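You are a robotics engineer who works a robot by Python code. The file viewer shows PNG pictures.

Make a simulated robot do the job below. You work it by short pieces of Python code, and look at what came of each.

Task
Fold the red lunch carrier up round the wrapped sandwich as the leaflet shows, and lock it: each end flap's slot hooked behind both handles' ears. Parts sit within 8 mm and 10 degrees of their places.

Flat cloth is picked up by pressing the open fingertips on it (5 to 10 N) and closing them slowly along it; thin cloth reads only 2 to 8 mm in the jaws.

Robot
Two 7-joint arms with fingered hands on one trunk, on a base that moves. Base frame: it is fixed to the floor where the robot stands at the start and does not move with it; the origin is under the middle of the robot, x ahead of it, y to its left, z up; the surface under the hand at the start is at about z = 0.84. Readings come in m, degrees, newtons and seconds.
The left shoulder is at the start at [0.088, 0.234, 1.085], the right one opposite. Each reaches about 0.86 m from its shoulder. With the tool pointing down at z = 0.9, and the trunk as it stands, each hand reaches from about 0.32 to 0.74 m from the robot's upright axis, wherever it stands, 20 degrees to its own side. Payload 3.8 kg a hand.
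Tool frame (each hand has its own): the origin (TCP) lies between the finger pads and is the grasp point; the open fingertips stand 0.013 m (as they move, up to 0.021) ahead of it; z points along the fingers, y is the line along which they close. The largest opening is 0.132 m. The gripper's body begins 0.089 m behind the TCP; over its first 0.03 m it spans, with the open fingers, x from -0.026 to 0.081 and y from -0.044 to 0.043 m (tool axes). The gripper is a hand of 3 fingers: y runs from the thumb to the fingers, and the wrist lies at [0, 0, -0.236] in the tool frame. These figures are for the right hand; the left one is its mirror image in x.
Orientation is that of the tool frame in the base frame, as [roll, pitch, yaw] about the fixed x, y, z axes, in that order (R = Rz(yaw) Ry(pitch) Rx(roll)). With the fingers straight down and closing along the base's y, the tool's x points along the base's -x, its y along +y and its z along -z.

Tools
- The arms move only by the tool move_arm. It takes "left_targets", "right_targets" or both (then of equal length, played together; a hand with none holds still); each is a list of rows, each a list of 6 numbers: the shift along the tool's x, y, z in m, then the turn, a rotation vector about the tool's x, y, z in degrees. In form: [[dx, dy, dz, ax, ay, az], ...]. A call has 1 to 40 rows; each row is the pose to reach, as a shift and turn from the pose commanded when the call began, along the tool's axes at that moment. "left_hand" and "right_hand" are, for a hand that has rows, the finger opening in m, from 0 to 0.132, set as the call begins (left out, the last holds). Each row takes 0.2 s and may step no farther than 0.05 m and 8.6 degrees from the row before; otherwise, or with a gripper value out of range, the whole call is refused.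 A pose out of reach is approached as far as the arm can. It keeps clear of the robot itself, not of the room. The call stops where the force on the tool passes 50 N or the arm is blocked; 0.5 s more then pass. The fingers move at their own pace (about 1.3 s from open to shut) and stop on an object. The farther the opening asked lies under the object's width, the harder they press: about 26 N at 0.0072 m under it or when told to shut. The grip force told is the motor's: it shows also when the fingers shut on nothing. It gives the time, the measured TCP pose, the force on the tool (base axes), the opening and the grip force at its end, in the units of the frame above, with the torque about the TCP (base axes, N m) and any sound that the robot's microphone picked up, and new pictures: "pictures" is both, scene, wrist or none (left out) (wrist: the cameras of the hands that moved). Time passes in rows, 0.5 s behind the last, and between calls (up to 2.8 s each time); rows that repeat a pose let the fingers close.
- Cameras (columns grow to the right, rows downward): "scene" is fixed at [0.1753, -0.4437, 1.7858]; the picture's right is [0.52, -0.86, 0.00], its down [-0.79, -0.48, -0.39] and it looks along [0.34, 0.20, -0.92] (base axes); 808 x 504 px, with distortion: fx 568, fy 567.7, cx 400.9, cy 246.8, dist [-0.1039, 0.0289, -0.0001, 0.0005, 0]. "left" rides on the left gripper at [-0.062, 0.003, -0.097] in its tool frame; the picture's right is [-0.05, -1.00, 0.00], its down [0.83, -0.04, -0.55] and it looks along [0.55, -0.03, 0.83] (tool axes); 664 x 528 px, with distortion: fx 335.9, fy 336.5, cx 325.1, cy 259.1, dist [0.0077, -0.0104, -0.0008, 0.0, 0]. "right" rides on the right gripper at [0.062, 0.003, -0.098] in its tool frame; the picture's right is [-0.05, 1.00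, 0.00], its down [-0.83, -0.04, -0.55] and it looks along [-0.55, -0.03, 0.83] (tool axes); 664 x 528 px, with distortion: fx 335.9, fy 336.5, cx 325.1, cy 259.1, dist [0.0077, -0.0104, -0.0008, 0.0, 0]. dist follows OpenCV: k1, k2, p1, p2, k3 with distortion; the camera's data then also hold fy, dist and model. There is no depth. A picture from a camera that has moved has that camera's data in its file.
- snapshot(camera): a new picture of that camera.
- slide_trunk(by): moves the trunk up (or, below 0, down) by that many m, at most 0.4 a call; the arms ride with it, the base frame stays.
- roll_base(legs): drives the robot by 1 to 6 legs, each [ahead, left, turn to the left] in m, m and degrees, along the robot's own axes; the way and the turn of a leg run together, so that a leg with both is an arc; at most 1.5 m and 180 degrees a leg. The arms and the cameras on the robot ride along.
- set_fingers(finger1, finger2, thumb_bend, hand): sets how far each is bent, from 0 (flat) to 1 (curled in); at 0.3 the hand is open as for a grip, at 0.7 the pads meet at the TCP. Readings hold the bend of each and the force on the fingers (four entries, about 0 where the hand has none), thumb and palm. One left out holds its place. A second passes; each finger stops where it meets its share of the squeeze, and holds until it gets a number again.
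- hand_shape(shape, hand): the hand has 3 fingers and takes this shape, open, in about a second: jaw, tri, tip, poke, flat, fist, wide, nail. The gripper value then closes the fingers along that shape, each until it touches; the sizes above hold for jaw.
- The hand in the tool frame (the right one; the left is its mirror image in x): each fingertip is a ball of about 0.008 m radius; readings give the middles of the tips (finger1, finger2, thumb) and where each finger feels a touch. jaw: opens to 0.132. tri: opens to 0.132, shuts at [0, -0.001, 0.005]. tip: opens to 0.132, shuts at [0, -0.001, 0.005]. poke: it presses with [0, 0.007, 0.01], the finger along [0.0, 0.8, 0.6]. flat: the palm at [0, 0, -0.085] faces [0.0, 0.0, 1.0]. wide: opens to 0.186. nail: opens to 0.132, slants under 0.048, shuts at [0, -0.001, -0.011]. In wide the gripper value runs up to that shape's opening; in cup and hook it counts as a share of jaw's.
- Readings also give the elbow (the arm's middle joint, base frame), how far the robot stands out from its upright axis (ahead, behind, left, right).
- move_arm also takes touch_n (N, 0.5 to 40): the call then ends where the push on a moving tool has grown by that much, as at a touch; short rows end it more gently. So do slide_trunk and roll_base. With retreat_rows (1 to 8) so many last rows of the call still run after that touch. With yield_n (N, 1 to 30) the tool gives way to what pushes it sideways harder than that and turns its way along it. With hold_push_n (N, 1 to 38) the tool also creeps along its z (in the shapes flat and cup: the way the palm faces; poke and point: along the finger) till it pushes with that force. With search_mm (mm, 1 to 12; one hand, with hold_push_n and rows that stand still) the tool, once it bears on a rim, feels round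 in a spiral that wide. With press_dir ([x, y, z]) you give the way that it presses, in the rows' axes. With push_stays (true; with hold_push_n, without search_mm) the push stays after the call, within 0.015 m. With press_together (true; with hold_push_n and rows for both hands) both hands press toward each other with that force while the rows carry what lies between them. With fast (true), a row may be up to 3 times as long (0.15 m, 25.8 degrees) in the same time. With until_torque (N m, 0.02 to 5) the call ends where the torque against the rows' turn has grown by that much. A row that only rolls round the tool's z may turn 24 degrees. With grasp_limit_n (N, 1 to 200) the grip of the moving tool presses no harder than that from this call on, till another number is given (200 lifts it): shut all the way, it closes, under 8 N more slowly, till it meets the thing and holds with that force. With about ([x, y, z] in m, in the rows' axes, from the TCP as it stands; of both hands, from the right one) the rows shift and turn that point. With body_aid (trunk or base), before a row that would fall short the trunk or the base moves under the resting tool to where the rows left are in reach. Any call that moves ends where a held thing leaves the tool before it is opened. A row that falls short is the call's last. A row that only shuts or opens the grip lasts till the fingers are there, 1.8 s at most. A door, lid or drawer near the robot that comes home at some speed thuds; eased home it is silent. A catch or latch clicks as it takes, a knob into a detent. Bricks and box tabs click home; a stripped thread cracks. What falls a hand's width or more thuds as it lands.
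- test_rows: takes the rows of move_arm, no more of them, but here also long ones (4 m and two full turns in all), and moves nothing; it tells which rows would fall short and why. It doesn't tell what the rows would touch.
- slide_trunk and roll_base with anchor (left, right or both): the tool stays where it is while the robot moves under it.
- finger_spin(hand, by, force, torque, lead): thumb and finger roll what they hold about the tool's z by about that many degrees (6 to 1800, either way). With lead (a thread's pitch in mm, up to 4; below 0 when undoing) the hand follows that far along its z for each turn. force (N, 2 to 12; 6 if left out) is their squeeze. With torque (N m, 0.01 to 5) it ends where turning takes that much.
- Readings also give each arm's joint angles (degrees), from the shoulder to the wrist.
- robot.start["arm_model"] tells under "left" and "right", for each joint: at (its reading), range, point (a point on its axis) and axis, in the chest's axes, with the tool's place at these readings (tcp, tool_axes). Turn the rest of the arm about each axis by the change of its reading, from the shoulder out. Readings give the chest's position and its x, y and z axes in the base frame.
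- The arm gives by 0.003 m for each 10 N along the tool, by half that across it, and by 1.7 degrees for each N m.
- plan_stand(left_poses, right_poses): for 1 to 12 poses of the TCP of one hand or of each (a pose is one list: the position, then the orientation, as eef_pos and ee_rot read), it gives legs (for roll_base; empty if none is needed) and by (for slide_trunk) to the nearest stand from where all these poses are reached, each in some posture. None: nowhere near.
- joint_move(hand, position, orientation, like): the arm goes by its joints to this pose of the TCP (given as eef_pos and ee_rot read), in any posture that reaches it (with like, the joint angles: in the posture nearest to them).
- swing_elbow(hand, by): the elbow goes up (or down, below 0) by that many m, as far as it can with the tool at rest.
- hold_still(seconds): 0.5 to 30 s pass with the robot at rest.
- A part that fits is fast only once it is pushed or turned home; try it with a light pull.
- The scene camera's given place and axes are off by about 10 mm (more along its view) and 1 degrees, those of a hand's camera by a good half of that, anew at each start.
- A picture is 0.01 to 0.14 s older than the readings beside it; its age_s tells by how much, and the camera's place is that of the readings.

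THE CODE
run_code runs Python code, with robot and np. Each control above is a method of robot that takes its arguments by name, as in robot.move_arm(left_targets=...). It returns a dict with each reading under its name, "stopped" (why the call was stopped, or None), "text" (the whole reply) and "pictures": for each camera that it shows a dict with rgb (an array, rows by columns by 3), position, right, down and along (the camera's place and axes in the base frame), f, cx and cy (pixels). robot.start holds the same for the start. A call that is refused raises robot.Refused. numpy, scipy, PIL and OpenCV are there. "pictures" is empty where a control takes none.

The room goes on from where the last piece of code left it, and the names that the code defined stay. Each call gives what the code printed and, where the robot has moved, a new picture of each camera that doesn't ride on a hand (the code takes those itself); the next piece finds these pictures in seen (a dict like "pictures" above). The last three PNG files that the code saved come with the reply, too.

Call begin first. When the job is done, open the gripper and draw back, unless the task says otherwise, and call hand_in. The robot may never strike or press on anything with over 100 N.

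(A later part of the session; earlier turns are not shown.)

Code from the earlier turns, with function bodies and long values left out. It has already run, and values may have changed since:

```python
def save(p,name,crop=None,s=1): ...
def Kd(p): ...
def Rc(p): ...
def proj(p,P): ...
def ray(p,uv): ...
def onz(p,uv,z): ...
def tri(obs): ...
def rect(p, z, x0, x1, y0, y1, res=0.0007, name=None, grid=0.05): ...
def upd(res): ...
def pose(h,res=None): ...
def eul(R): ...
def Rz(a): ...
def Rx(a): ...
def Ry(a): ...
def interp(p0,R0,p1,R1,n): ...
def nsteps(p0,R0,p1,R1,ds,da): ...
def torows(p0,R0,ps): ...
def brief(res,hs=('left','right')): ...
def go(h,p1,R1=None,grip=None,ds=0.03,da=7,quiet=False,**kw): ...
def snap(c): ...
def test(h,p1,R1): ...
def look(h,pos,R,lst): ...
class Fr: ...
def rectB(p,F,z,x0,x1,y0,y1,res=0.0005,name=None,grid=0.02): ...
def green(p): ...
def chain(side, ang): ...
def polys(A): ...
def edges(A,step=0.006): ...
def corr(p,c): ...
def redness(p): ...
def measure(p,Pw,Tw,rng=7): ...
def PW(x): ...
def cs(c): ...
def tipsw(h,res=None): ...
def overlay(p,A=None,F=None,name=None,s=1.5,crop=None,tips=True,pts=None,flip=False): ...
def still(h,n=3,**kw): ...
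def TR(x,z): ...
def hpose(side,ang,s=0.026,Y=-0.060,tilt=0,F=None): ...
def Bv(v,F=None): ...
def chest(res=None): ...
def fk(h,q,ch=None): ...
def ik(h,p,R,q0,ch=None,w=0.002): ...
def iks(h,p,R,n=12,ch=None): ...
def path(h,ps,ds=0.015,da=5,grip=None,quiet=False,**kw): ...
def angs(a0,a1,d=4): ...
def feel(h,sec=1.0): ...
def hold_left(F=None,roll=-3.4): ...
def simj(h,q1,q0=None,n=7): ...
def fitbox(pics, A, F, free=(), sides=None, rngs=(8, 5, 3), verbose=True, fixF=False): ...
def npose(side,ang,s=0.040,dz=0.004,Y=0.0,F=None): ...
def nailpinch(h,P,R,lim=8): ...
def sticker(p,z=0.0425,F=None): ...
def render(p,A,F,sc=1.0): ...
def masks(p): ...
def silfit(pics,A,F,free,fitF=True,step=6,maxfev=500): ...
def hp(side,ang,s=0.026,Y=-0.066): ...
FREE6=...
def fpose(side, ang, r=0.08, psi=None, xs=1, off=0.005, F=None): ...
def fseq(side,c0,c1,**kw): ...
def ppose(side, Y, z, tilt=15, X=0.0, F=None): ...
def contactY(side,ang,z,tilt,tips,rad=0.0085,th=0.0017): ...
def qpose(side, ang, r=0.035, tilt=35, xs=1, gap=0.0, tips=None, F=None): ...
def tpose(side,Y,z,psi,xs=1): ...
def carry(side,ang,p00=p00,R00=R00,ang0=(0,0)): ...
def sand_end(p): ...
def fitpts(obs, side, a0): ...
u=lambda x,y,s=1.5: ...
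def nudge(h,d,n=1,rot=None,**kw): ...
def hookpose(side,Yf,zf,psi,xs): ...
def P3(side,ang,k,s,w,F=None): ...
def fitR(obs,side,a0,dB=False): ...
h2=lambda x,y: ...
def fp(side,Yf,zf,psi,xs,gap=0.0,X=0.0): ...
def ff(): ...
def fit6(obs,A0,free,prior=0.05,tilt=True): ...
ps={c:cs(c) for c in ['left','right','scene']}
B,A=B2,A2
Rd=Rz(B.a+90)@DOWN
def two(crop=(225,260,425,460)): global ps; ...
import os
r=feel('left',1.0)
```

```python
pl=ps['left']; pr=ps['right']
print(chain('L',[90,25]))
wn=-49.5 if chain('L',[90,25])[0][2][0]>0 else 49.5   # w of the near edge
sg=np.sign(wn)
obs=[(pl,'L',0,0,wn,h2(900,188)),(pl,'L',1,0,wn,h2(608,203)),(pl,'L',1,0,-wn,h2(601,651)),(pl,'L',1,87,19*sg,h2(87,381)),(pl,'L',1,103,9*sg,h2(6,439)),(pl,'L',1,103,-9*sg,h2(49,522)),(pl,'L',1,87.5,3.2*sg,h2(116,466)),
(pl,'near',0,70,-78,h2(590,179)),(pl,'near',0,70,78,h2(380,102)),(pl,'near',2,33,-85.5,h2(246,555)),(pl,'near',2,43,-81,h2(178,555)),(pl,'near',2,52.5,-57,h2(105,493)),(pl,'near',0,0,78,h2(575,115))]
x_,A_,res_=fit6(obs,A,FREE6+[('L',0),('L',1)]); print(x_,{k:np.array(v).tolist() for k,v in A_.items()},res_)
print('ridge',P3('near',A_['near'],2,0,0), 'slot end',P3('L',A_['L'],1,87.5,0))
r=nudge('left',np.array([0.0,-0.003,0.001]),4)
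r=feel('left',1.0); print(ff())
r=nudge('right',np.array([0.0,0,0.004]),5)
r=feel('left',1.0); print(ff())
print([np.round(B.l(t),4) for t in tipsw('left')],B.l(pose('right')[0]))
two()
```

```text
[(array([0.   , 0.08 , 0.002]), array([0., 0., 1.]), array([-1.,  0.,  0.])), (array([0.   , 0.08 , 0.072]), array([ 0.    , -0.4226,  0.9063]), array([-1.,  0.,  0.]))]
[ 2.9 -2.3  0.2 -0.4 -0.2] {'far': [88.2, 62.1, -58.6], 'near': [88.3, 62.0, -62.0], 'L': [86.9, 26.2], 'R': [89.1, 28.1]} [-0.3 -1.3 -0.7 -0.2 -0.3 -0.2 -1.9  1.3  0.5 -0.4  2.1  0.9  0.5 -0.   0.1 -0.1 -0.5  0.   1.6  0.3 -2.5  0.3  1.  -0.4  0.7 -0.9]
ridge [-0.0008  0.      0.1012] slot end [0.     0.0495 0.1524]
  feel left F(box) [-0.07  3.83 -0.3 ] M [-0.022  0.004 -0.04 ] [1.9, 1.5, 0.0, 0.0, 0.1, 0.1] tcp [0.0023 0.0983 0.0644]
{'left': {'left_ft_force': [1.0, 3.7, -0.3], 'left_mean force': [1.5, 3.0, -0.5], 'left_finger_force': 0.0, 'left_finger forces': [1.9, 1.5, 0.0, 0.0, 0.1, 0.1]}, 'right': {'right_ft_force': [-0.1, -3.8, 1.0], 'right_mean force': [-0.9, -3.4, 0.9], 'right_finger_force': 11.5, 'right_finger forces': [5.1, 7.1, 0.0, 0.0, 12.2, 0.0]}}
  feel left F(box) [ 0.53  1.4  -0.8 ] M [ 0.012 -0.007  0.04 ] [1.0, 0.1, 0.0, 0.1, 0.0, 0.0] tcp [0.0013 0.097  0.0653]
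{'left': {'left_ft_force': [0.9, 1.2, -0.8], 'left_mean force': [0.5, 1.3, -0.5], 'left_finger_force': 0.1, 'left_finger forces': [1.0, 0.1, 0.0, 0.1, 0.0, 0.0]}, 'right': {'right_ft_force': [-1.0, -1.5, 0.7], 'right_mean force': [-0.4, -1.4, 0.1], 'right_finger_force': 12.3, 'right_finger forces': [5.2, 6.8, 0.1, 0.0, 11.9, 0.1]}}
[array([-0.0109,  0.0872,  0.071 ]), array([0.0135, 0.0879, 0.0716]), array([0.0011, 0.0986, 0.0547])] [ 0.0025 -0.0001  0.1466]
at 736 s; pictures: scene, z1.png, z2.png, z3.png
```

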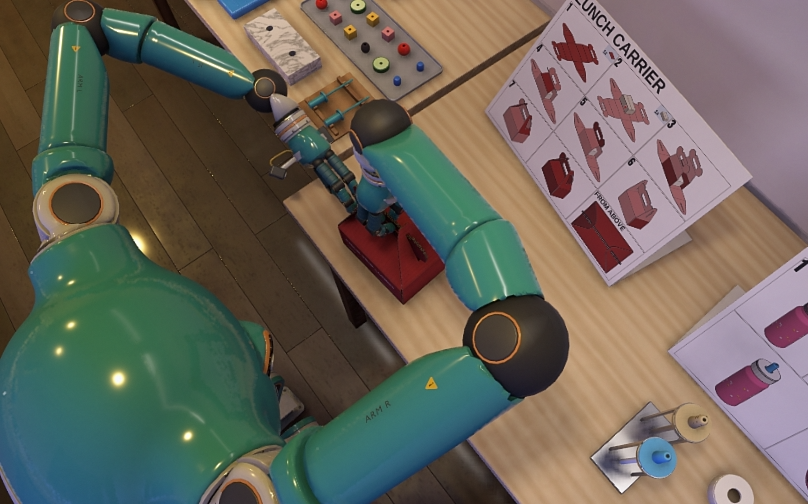

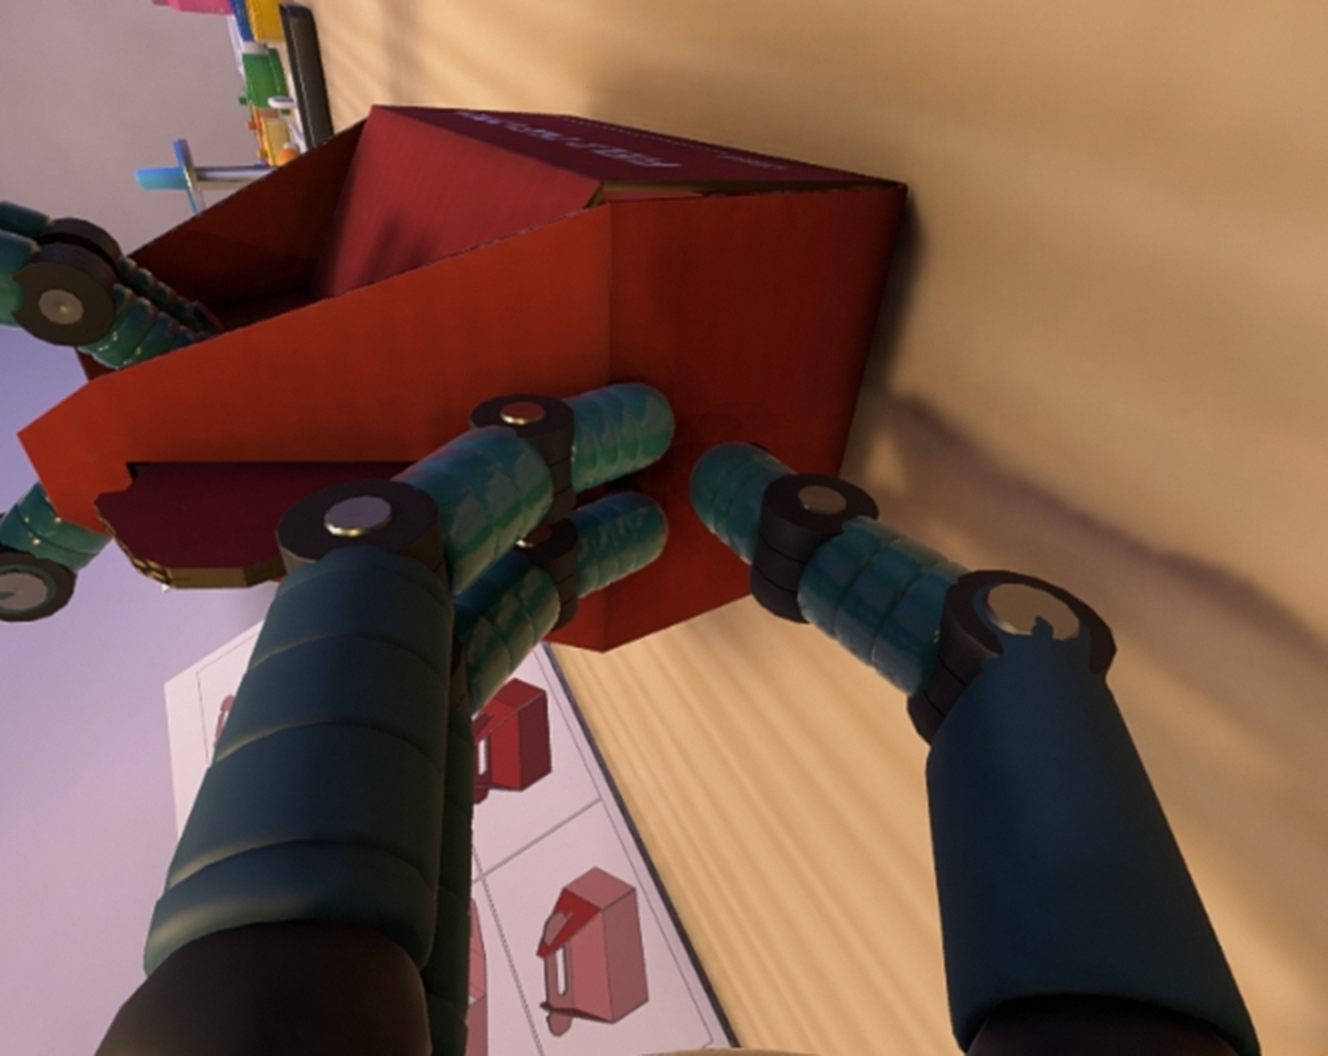

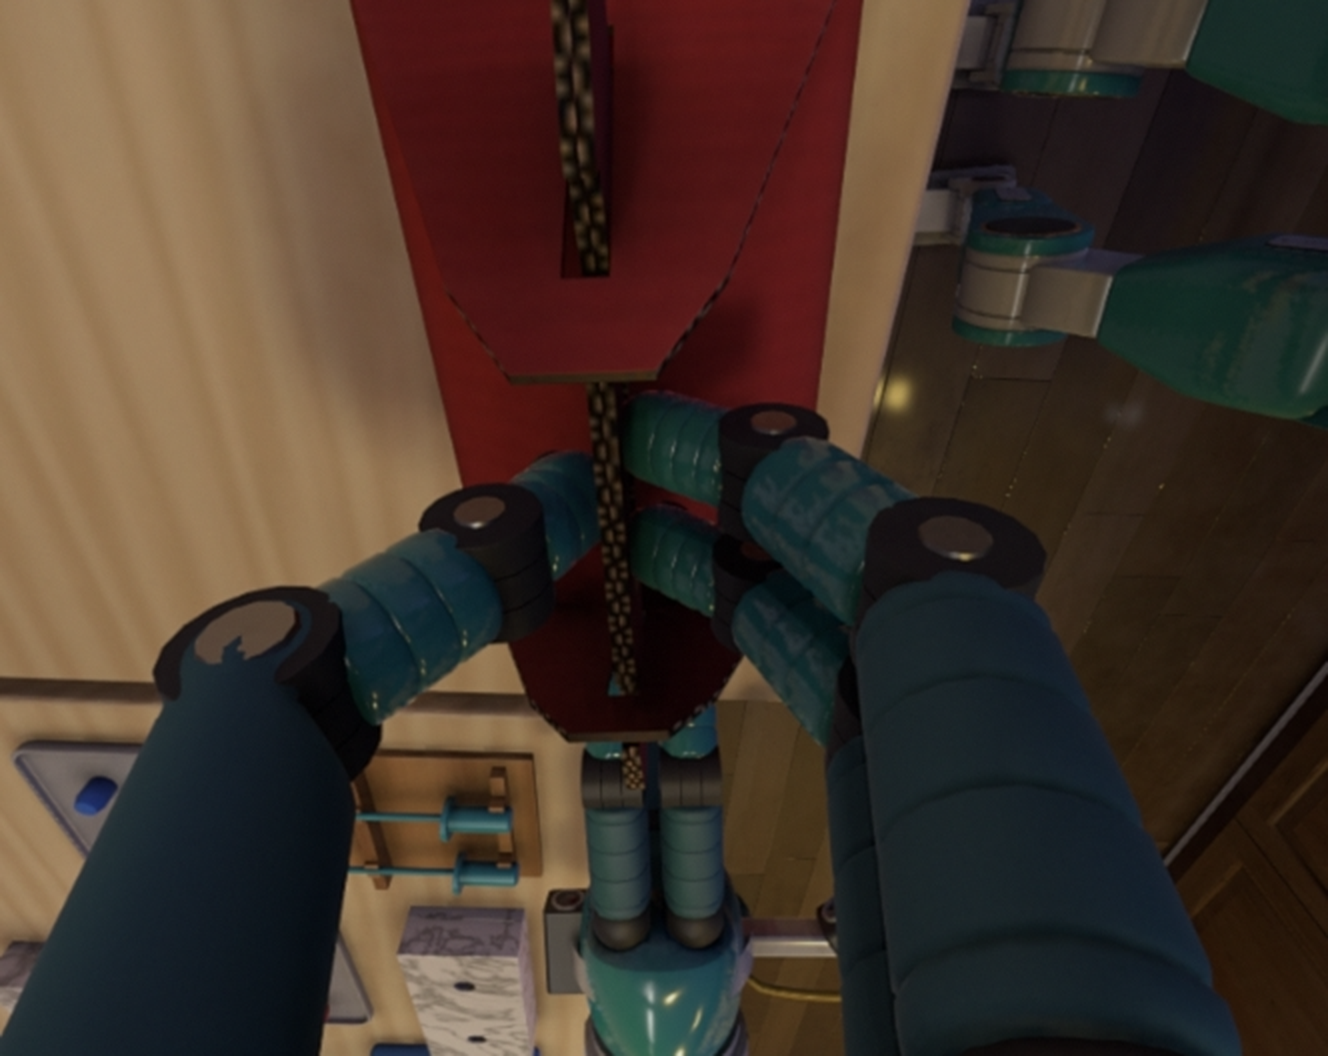

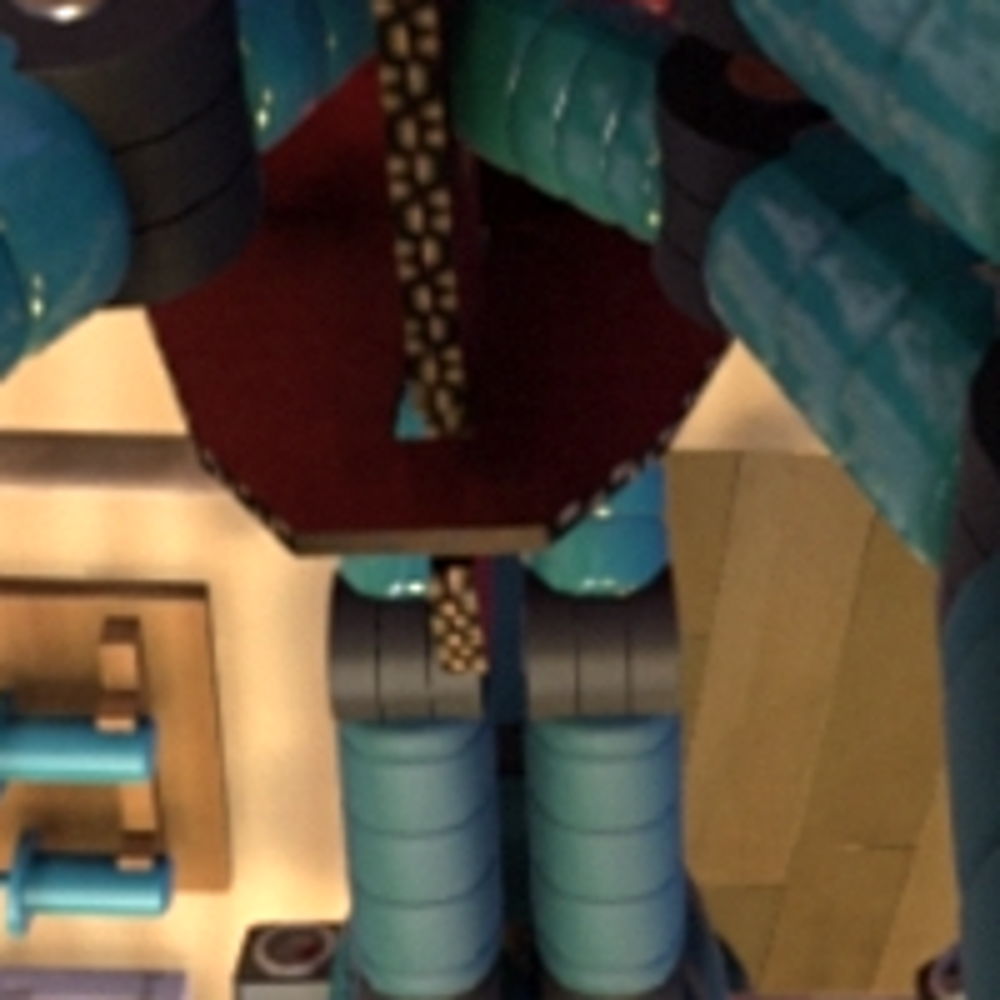

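```python
r=nudge('left',np.array([0.0,-0.001,0.0]),2)
r=nudge('right',np.array([0.0,0,0.002]),3)
r=feel('right',1.5); print(ff())
r=nudge('left',np.array([0.0,0.008,0.0]),8)
r=nudge('left',np.array([0.0,0.025,0.004]),5)
r=feel('right',1.5); print(ff())
print(B.l(pose('right')[0]))
two()
```

```text
feel right F(box) [ 0.23 -1.5  -1.5 ] M [-0.056  0.015 -0.01 ] [5.5, 6.4, 0.1, 0.0, 11.9, 0.0] tcp [0.002  0.     0.1487]
{'left': {'left_ft_force': [0.1, 0.1, -0.7], 'left_mean force': [0.0, 1.0, 0.4], 'left_finger_force': 0.0, 'left_finger forces': [0.7, 0.2, 0.0, 0.0, 0.0, 0.0]}, 'right': {'right_ft_force': [-0.2, -1.5, -1.5], 'right_mean force': [-0.5, -1.2, -1.1], 'right_finger_force': 12.0, 'right_finger forces': [5.5, 6.4, 0.1, 0.0, 11.9, 0.0]}}
  feel right F(box) [ 0.22 -0.04 -2.3 ] M [-0.002  0.041 -0.01 ] [5.5, 6.4, 0.0, 0.0, 11.7, 0.0] tcp [0.002  0.0002 0.1485]
{'left': {'left_ft_force': [-0.1, 0.2, 0.0], 'left_mean force': [-0.0, 0.0, -0.2], 'left_finger_force': 0.0, 'left_finger forces': [0.1, 0.0, 0.0, 0.1, 0.0, 0.1]}, 'right': {'right_ft_force': [0.2, -0.1, -2.3], 'right_mean force': [-0.0, -0.1, -1.6], 'right_finger_force': 12.1, 'right_finger forces': [5.5, 6.4, 0.0, 0.0, 11.7, 0.0]}}
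[0.002  0.0002 0.1485]
at 743 s; pictures: scene, z1.png, z2.png, z3.png
```

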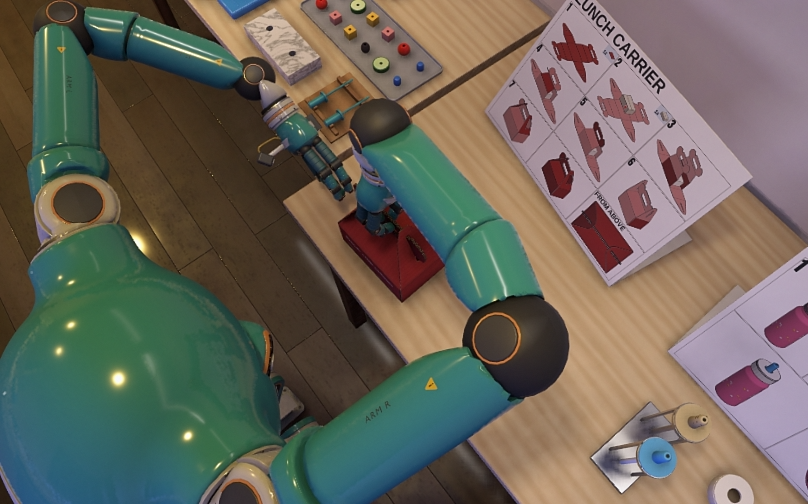

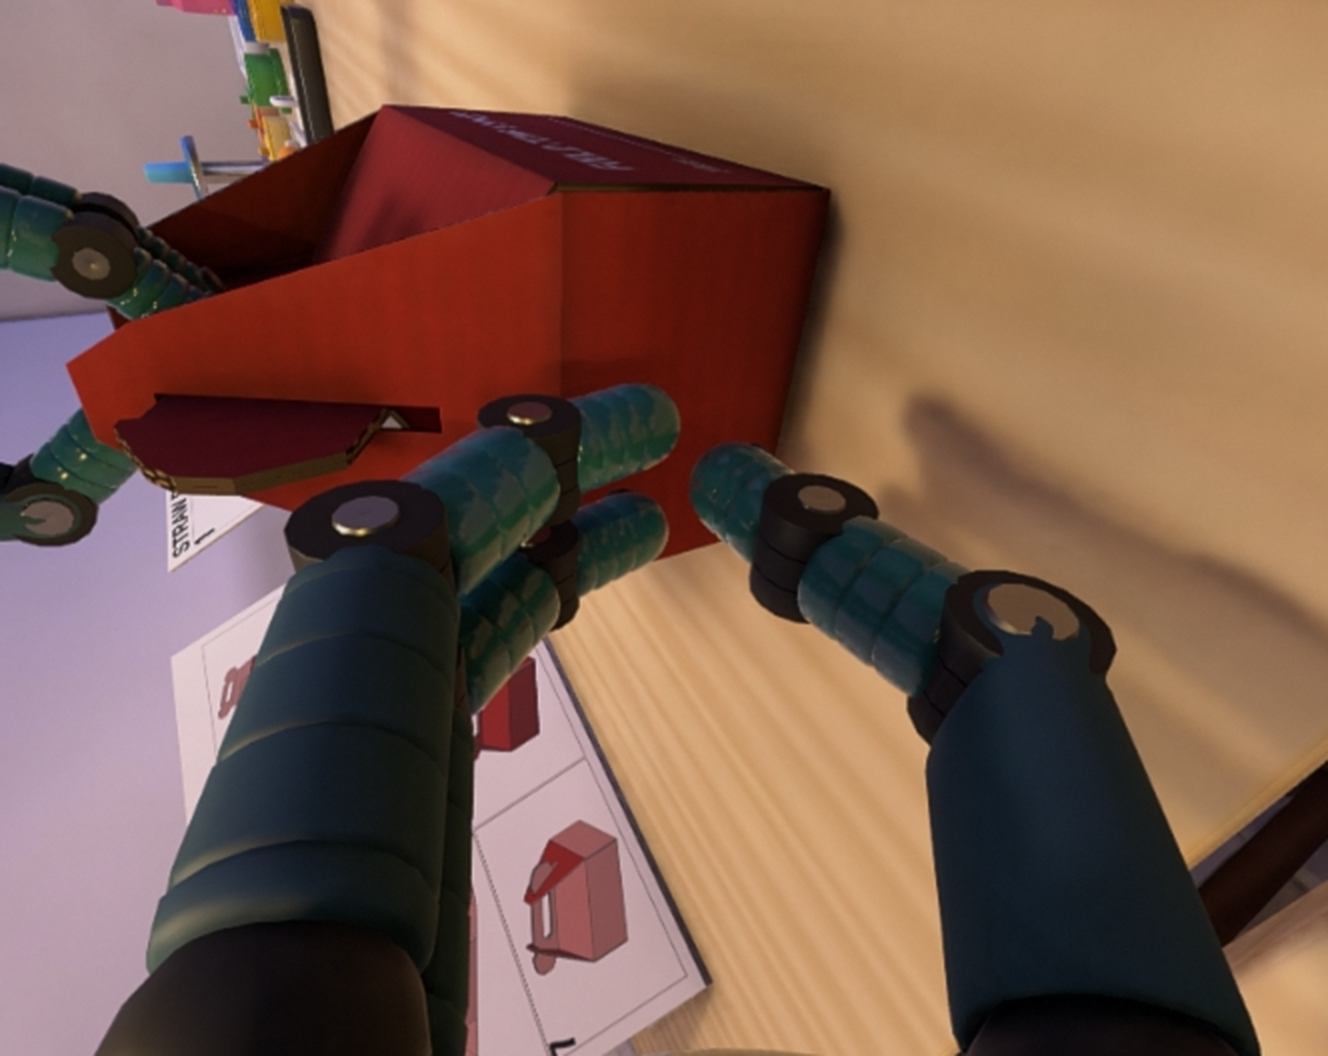

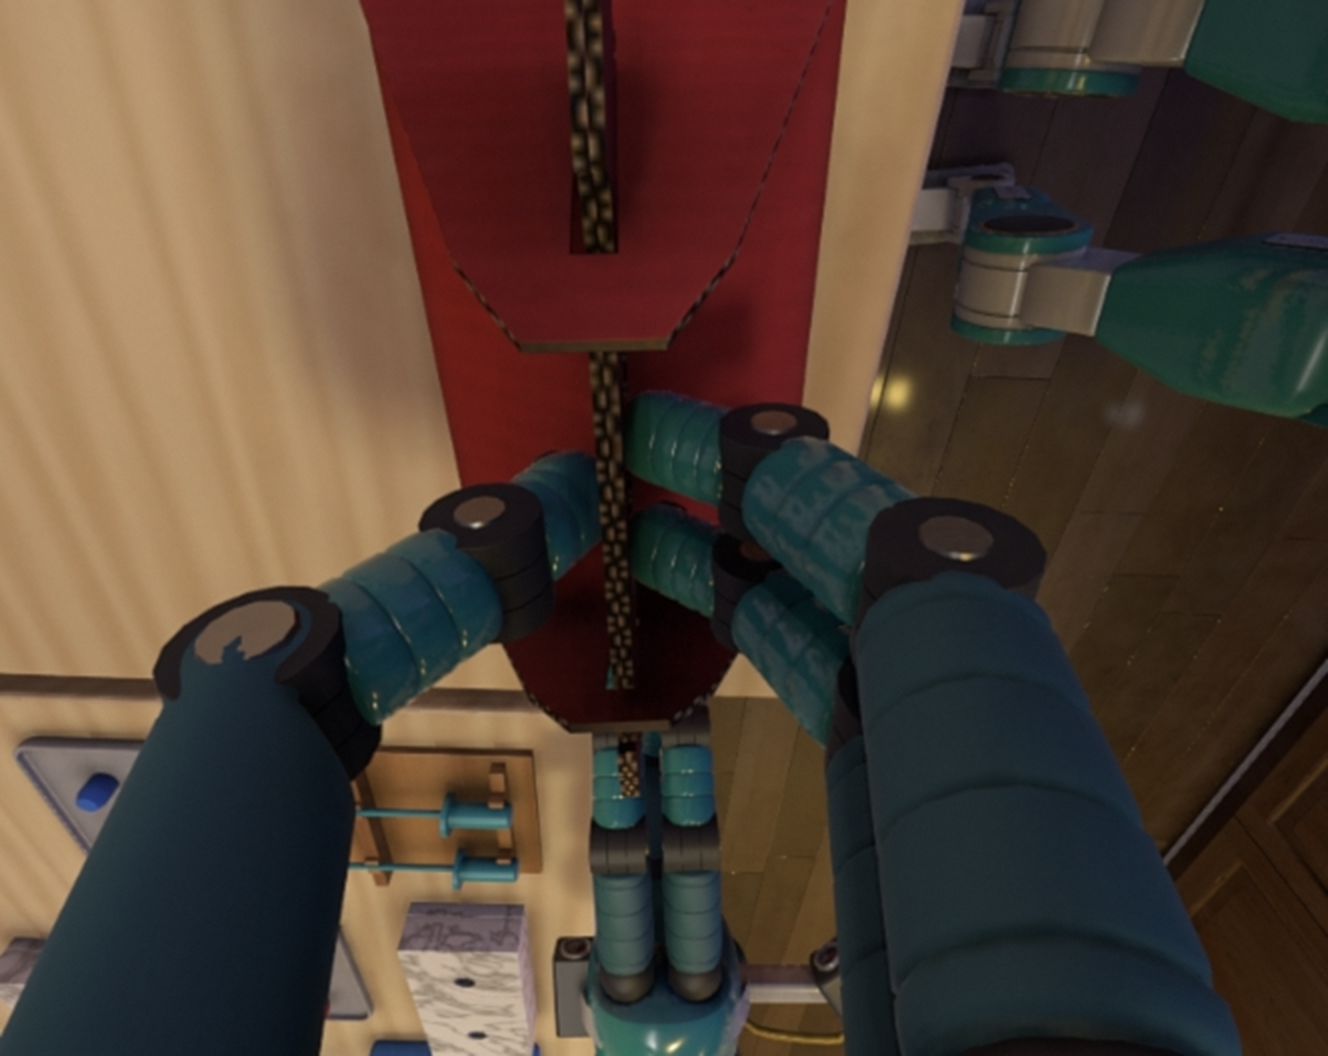

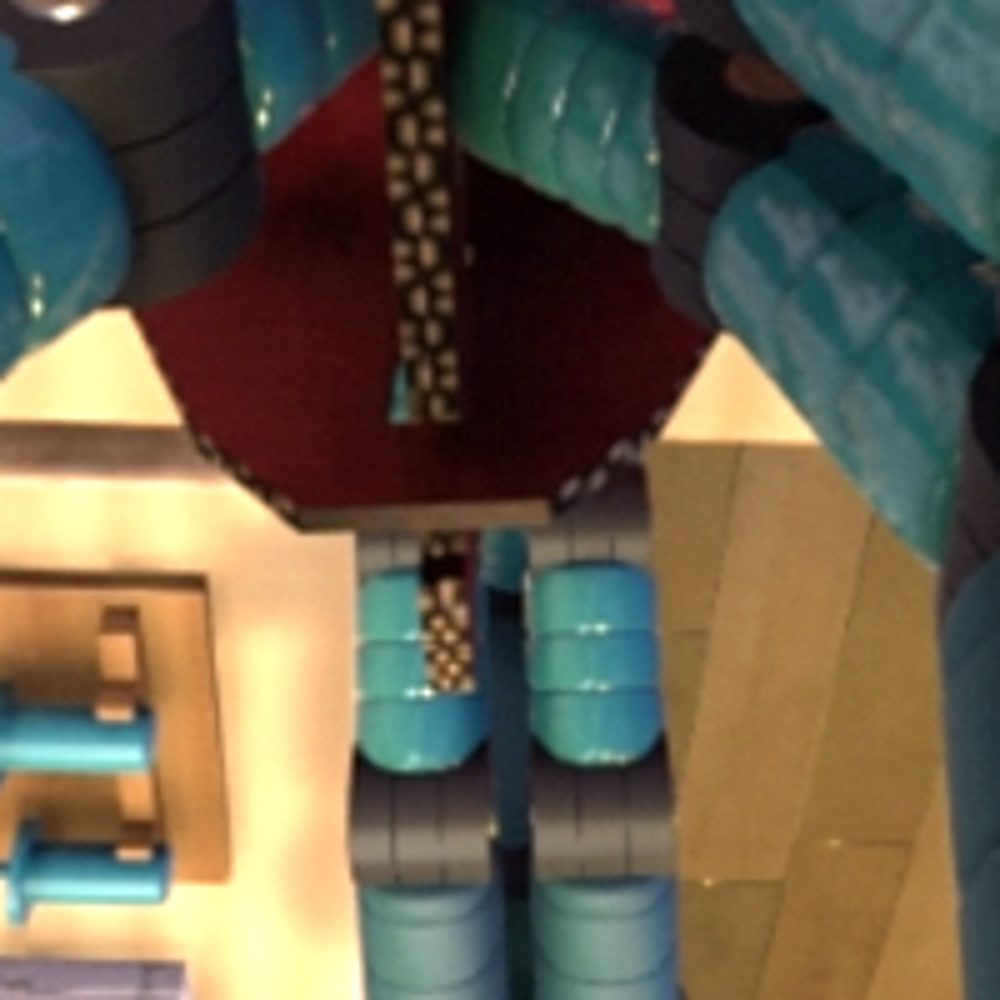

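```python
r=nudge('right',np.array([0.0,0,-0.0015]),3)
r=feel('right',1.5); print(ff()['right']['right_mean force'])
r=still('right',4,right_hand=0.012)
r=still('right',4,right_hand=0.03)
r=nudge('right',np.array([0,0,0.03]),6)
r=nudge('right',np.array([0,0,0.06]),4)
two(); os.remove('/tmp/z3.png')
```

```text
feel right F(box) [-0.97 -1.32 -0.7 ] M [ 0.04 -0.03 -0.03] [4.8, 6.2, 0.0, 0.0, 11.0, 0.1] tcp [ 0.0023 -0.0002  0.1473]
[0.1, -0.4, -0.8]
right [ 0.4871 -0.2173  0.9877] [-179.9    0.  -106.1] F [0.2, 0.0, 0.6] gap 0.0125 gf 0.0
right [ 0.487  -0.2173  0.9876] [-179.9    0.  -106.1] F [0.1, -0.1, 0.7] gap 0.0303 gf 0.1
at 752 s; pictures: scene, z1.png, z2.png
```

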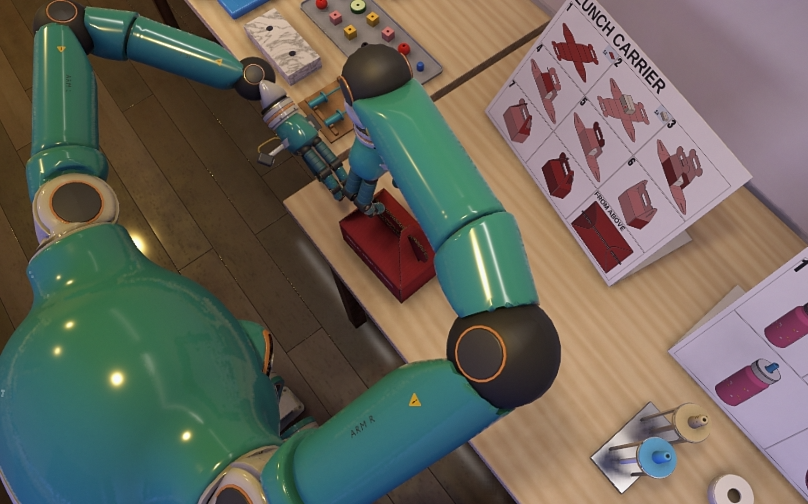

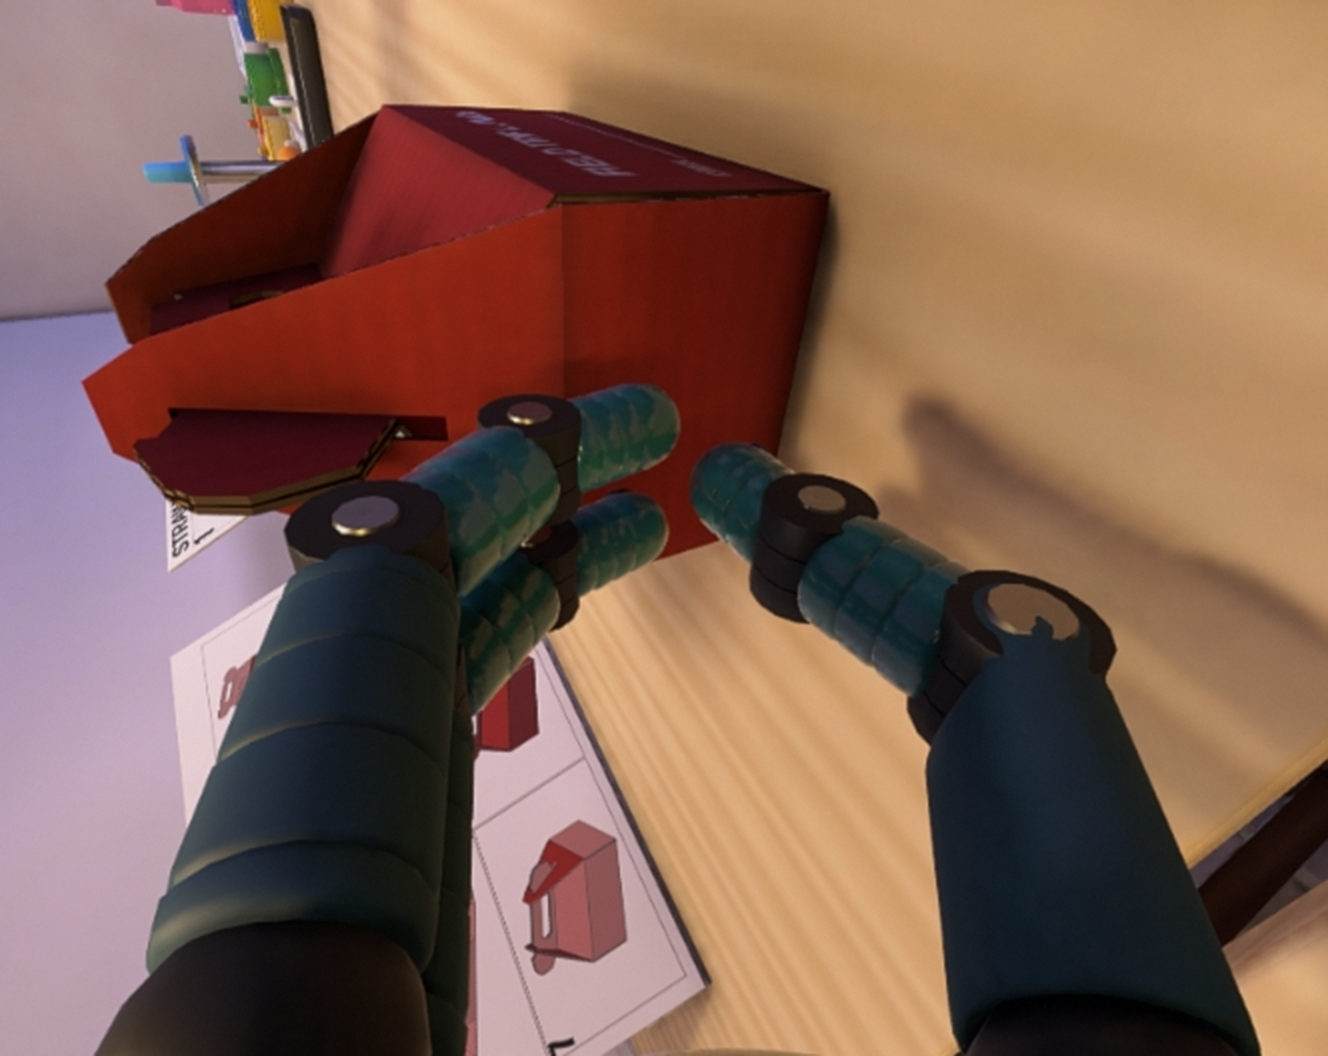

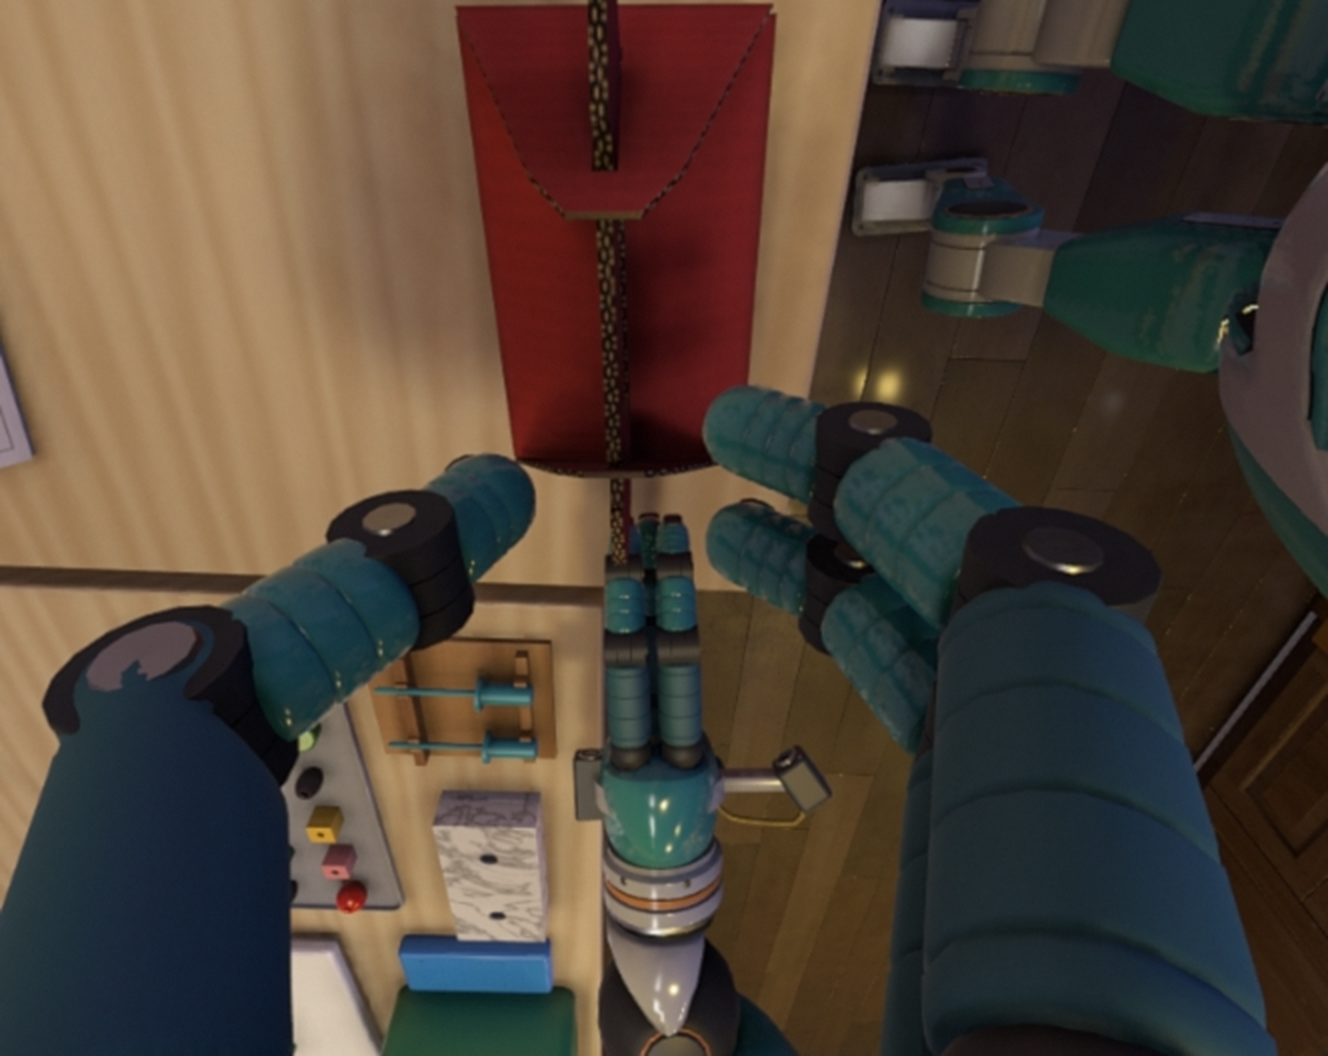

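```python
r=path('left',[fp('L',0.16,0.12,35,1),fp('L',0.15,0.17,35,1,X=-0.05)],ds=0.02,da=5)
r=still('left',5,left_hand=0.10)
r=path('right',[(B.w(np.array([0,-0.10,0.27])),Rd),fp('R',-0.15,0.22,55,-1,X=-0.02),fp('R',-0.15,0.175,38,-1,X=-0.05)],ds=0.02,da=6)
r=still('right',5,right_hand=0.10)
two(); os.remove('/tmp/z3.png')
```

```text
left [ 0.4813 -0.0498  1.0078] [124.9   0.  -16.4] F [0.6, -0.3, 0.1] gap 0.0023 gf 0.1
left [ 0.4816 -0.05    1.0076] [124.9   0.  -16.5] F [-0.5, -0.4, -0.4] gap 0.0973 gf 0.0
right [ 0.3939 -0.3551  1.0127] [127.8   0.3 163.9] F [-0.4, -0.2, -0.2] gap 0.03 gf 0.0
right [ 0.3938 -0.3551  1.0128] [127.9   0.4 163.9] F [-0.2, 0.3, 0.6] gap 0.0975 gf 0.0
at 764 s; pictures: scene, z1.png, z2.png
```

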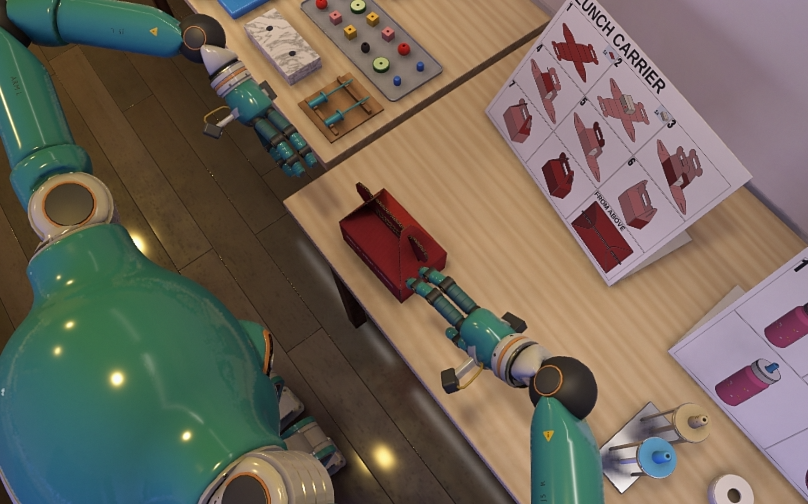

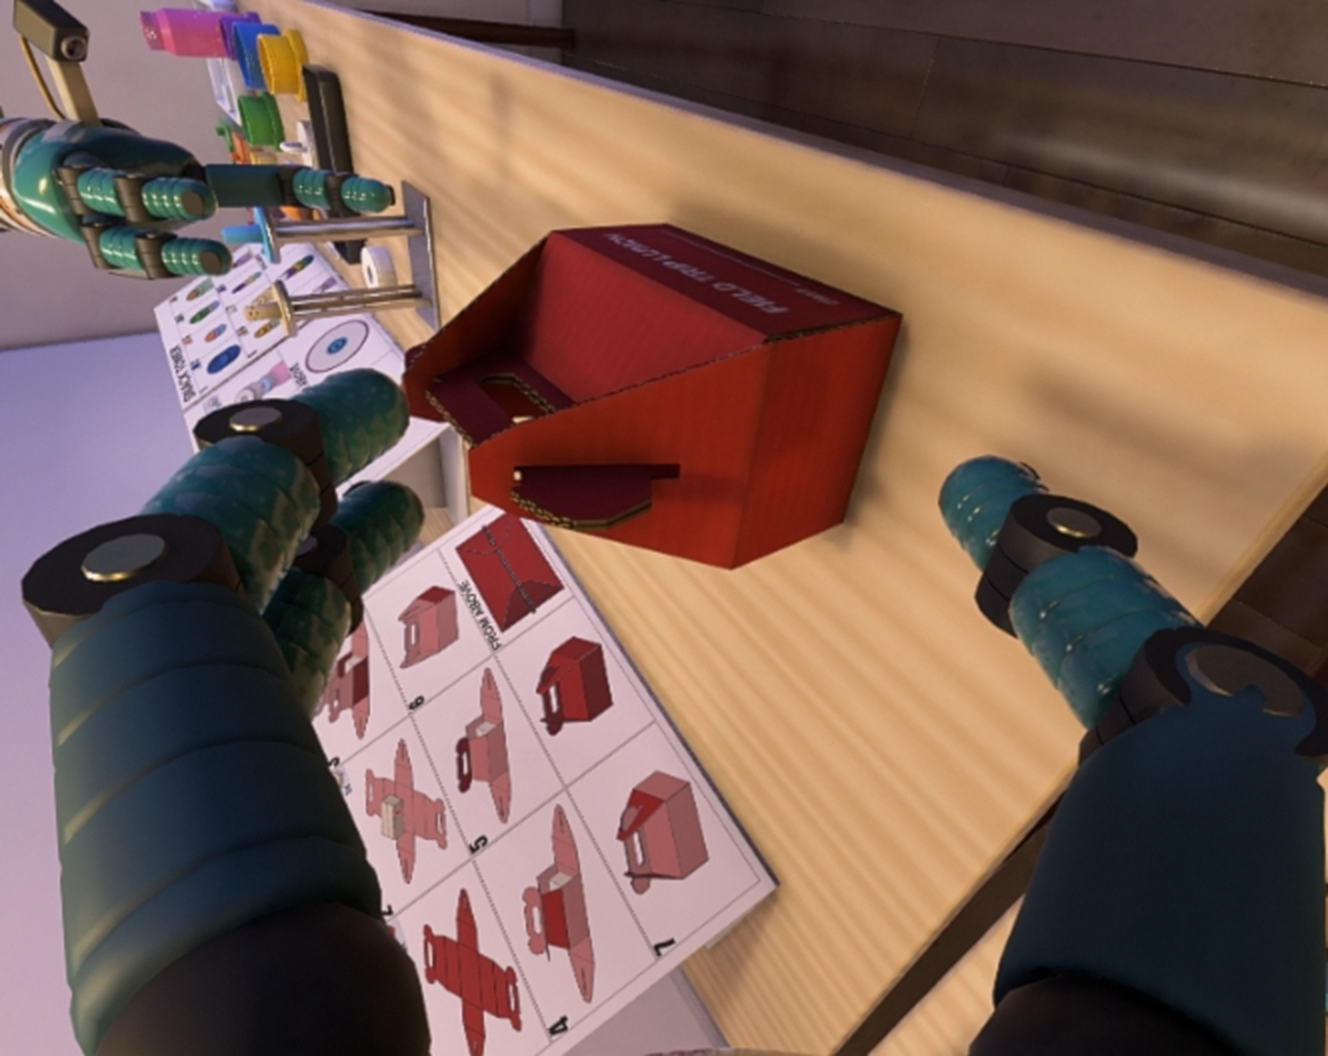

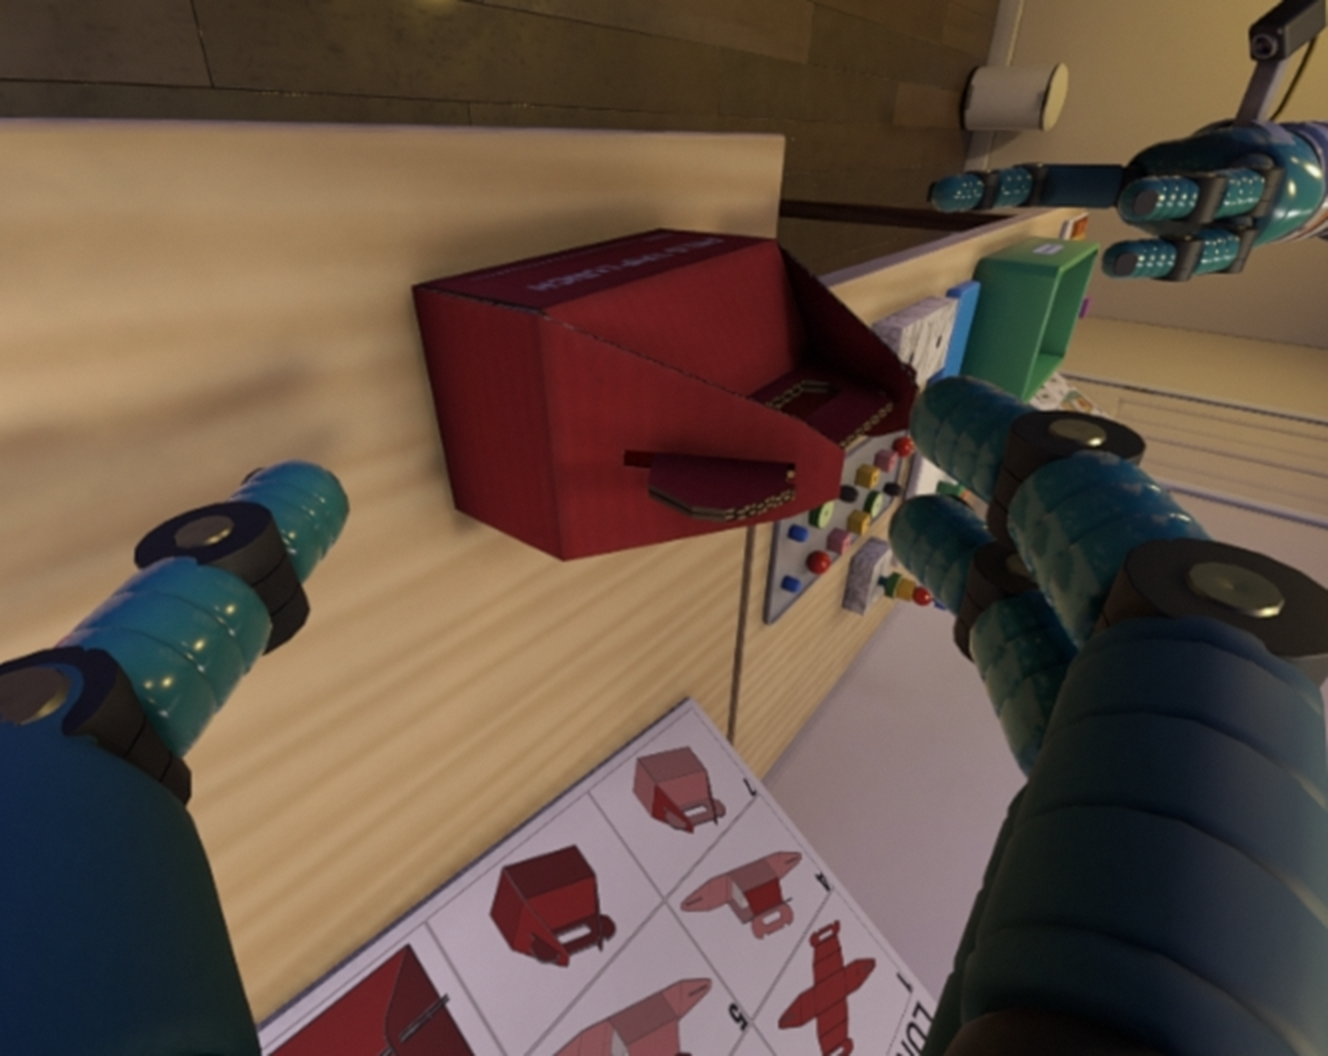

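```python
pl=ps['left']; pr=ps['right']
obs=[(pl,'L',0,0,49.5,h2(901,317)),(pl,'L',0,0,-49.5,h2(843,522)),(pl,'L',1,0,49.5,h2(768,345)),(pl,'L',1,0,-49.5,h2(730,569)),(pl,'L',1,103,9,h2(470,451)),(pl,'L',1,103,-9,h2(473,496)),(pl,'L',1,87.5,3.2,h2(513,467)),(pl,'L',1,26,3.2,h2(679,463)),
(pl,'near',0,70,78,h2(553,231)),(pl,'near',0,0,78,h2(668,224)),(pl,'near',0,70,-78,h2(768,337)),(pl,'near',1,59,62.5,h2(516,353)),(pl,'near',2,33,-85.5,h2(611,518)),(pl,'near',2,12.5,-83,h2(651,501)),
(pr,'R',0,0,-49.5,h2(415,289)),(pr,'R',0,0,49.5,h2(456,509)),(pr,'R',1,0,-49.5,h2(539,316)),(pr,'R',1,0,49.5,h2(563,560)),(pr,'R',1,103,-9,h2(843,449)),(pr,'R',1,103,9,h2(839,497)),(pr,'R',1,87.5,-3.2,h2(796,464)),(pr,'R',1,26,-3.2,h2(624,450)),
(pr,'near',0,70,-78,h2(777,240)),(pr,'near',0,0,-78,h2(663,229)),(pr,'near',0,70,78,h2(542,308)),(pr,'near',1,59,-62.5,h2(806,361)),(pr,'near',2,33,85.5,h2(694,509)),(pr,'near',2,12.5,83,h2(650,485))]
FALL=FREE6+[('R',0),('R',1),('L',0),('L',1)]
A['L']=[90,27]
x_,A_,res_=fit6(obs,A,FALL,tilt=False); print(x_,{k:np.array(v).tolist() for k,v in A_.items()},res_)
print('ridge',P3('near',A_['near'],2,0,0), 'slot ends',P3('L',A_['L'],1,87.5,0),P3('R',A_['R'],1,87.5,0))
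o_=B.w(np.array([x_[0],x_[1],0])/1000); B3=Fr(o_[0],o_[1],B.a+x_[3]); print(B3.o,B3.a)
overlay(pl,A_,F=B3,name='/tmp/o1.png',s=3.5,crop=(180,90,480,310),tips=False); overlay(pr,A_,F=B3,name='/tmp/o2.png',s=3.5,crop=(180,90,480,310),tips=False)
```

```text
[ 5.  -0.1 -0.9 -2.5  0. ] {'far': [90.3, 56.7, -56.6], 'near': [89.1, 57.8, -57.3], 'L': [90.3, 25.0], 'R': [89.0, 28.0]} [ 1.  -0.7 -0.5 -0.4  1.4 -1.2 -0.3 -0.7 -1.3  0.6 -0.7 -0.3  0.3 -0.7  1.6 -0.5 -0.9 -1.6 -0.5 -1.4  0.2 -0.2 -3.5 -3.1  0.   1.2  3.4 -0.5  0.3
  0.3  0.6  0.5  1.2  1.2  1.   1.5  0.6  0.7 -1.  -0.1 -0.1 -0.7 -0.7  0.2 -1.3  1.6 -1.5  2.   2.9  1.8  1.6  0.8 -0.3 -1.  -1.7  0.4]
ridge [-0.0017  0.      0.1042] slot ends [0.     0.0422 0.1511] [ 0.     -0.0415  0.15  ]
[ 0.4896 -0.2181  0.84  ] -18.743212843143244
at 764 s; pictures: o1.png, o2.png
```

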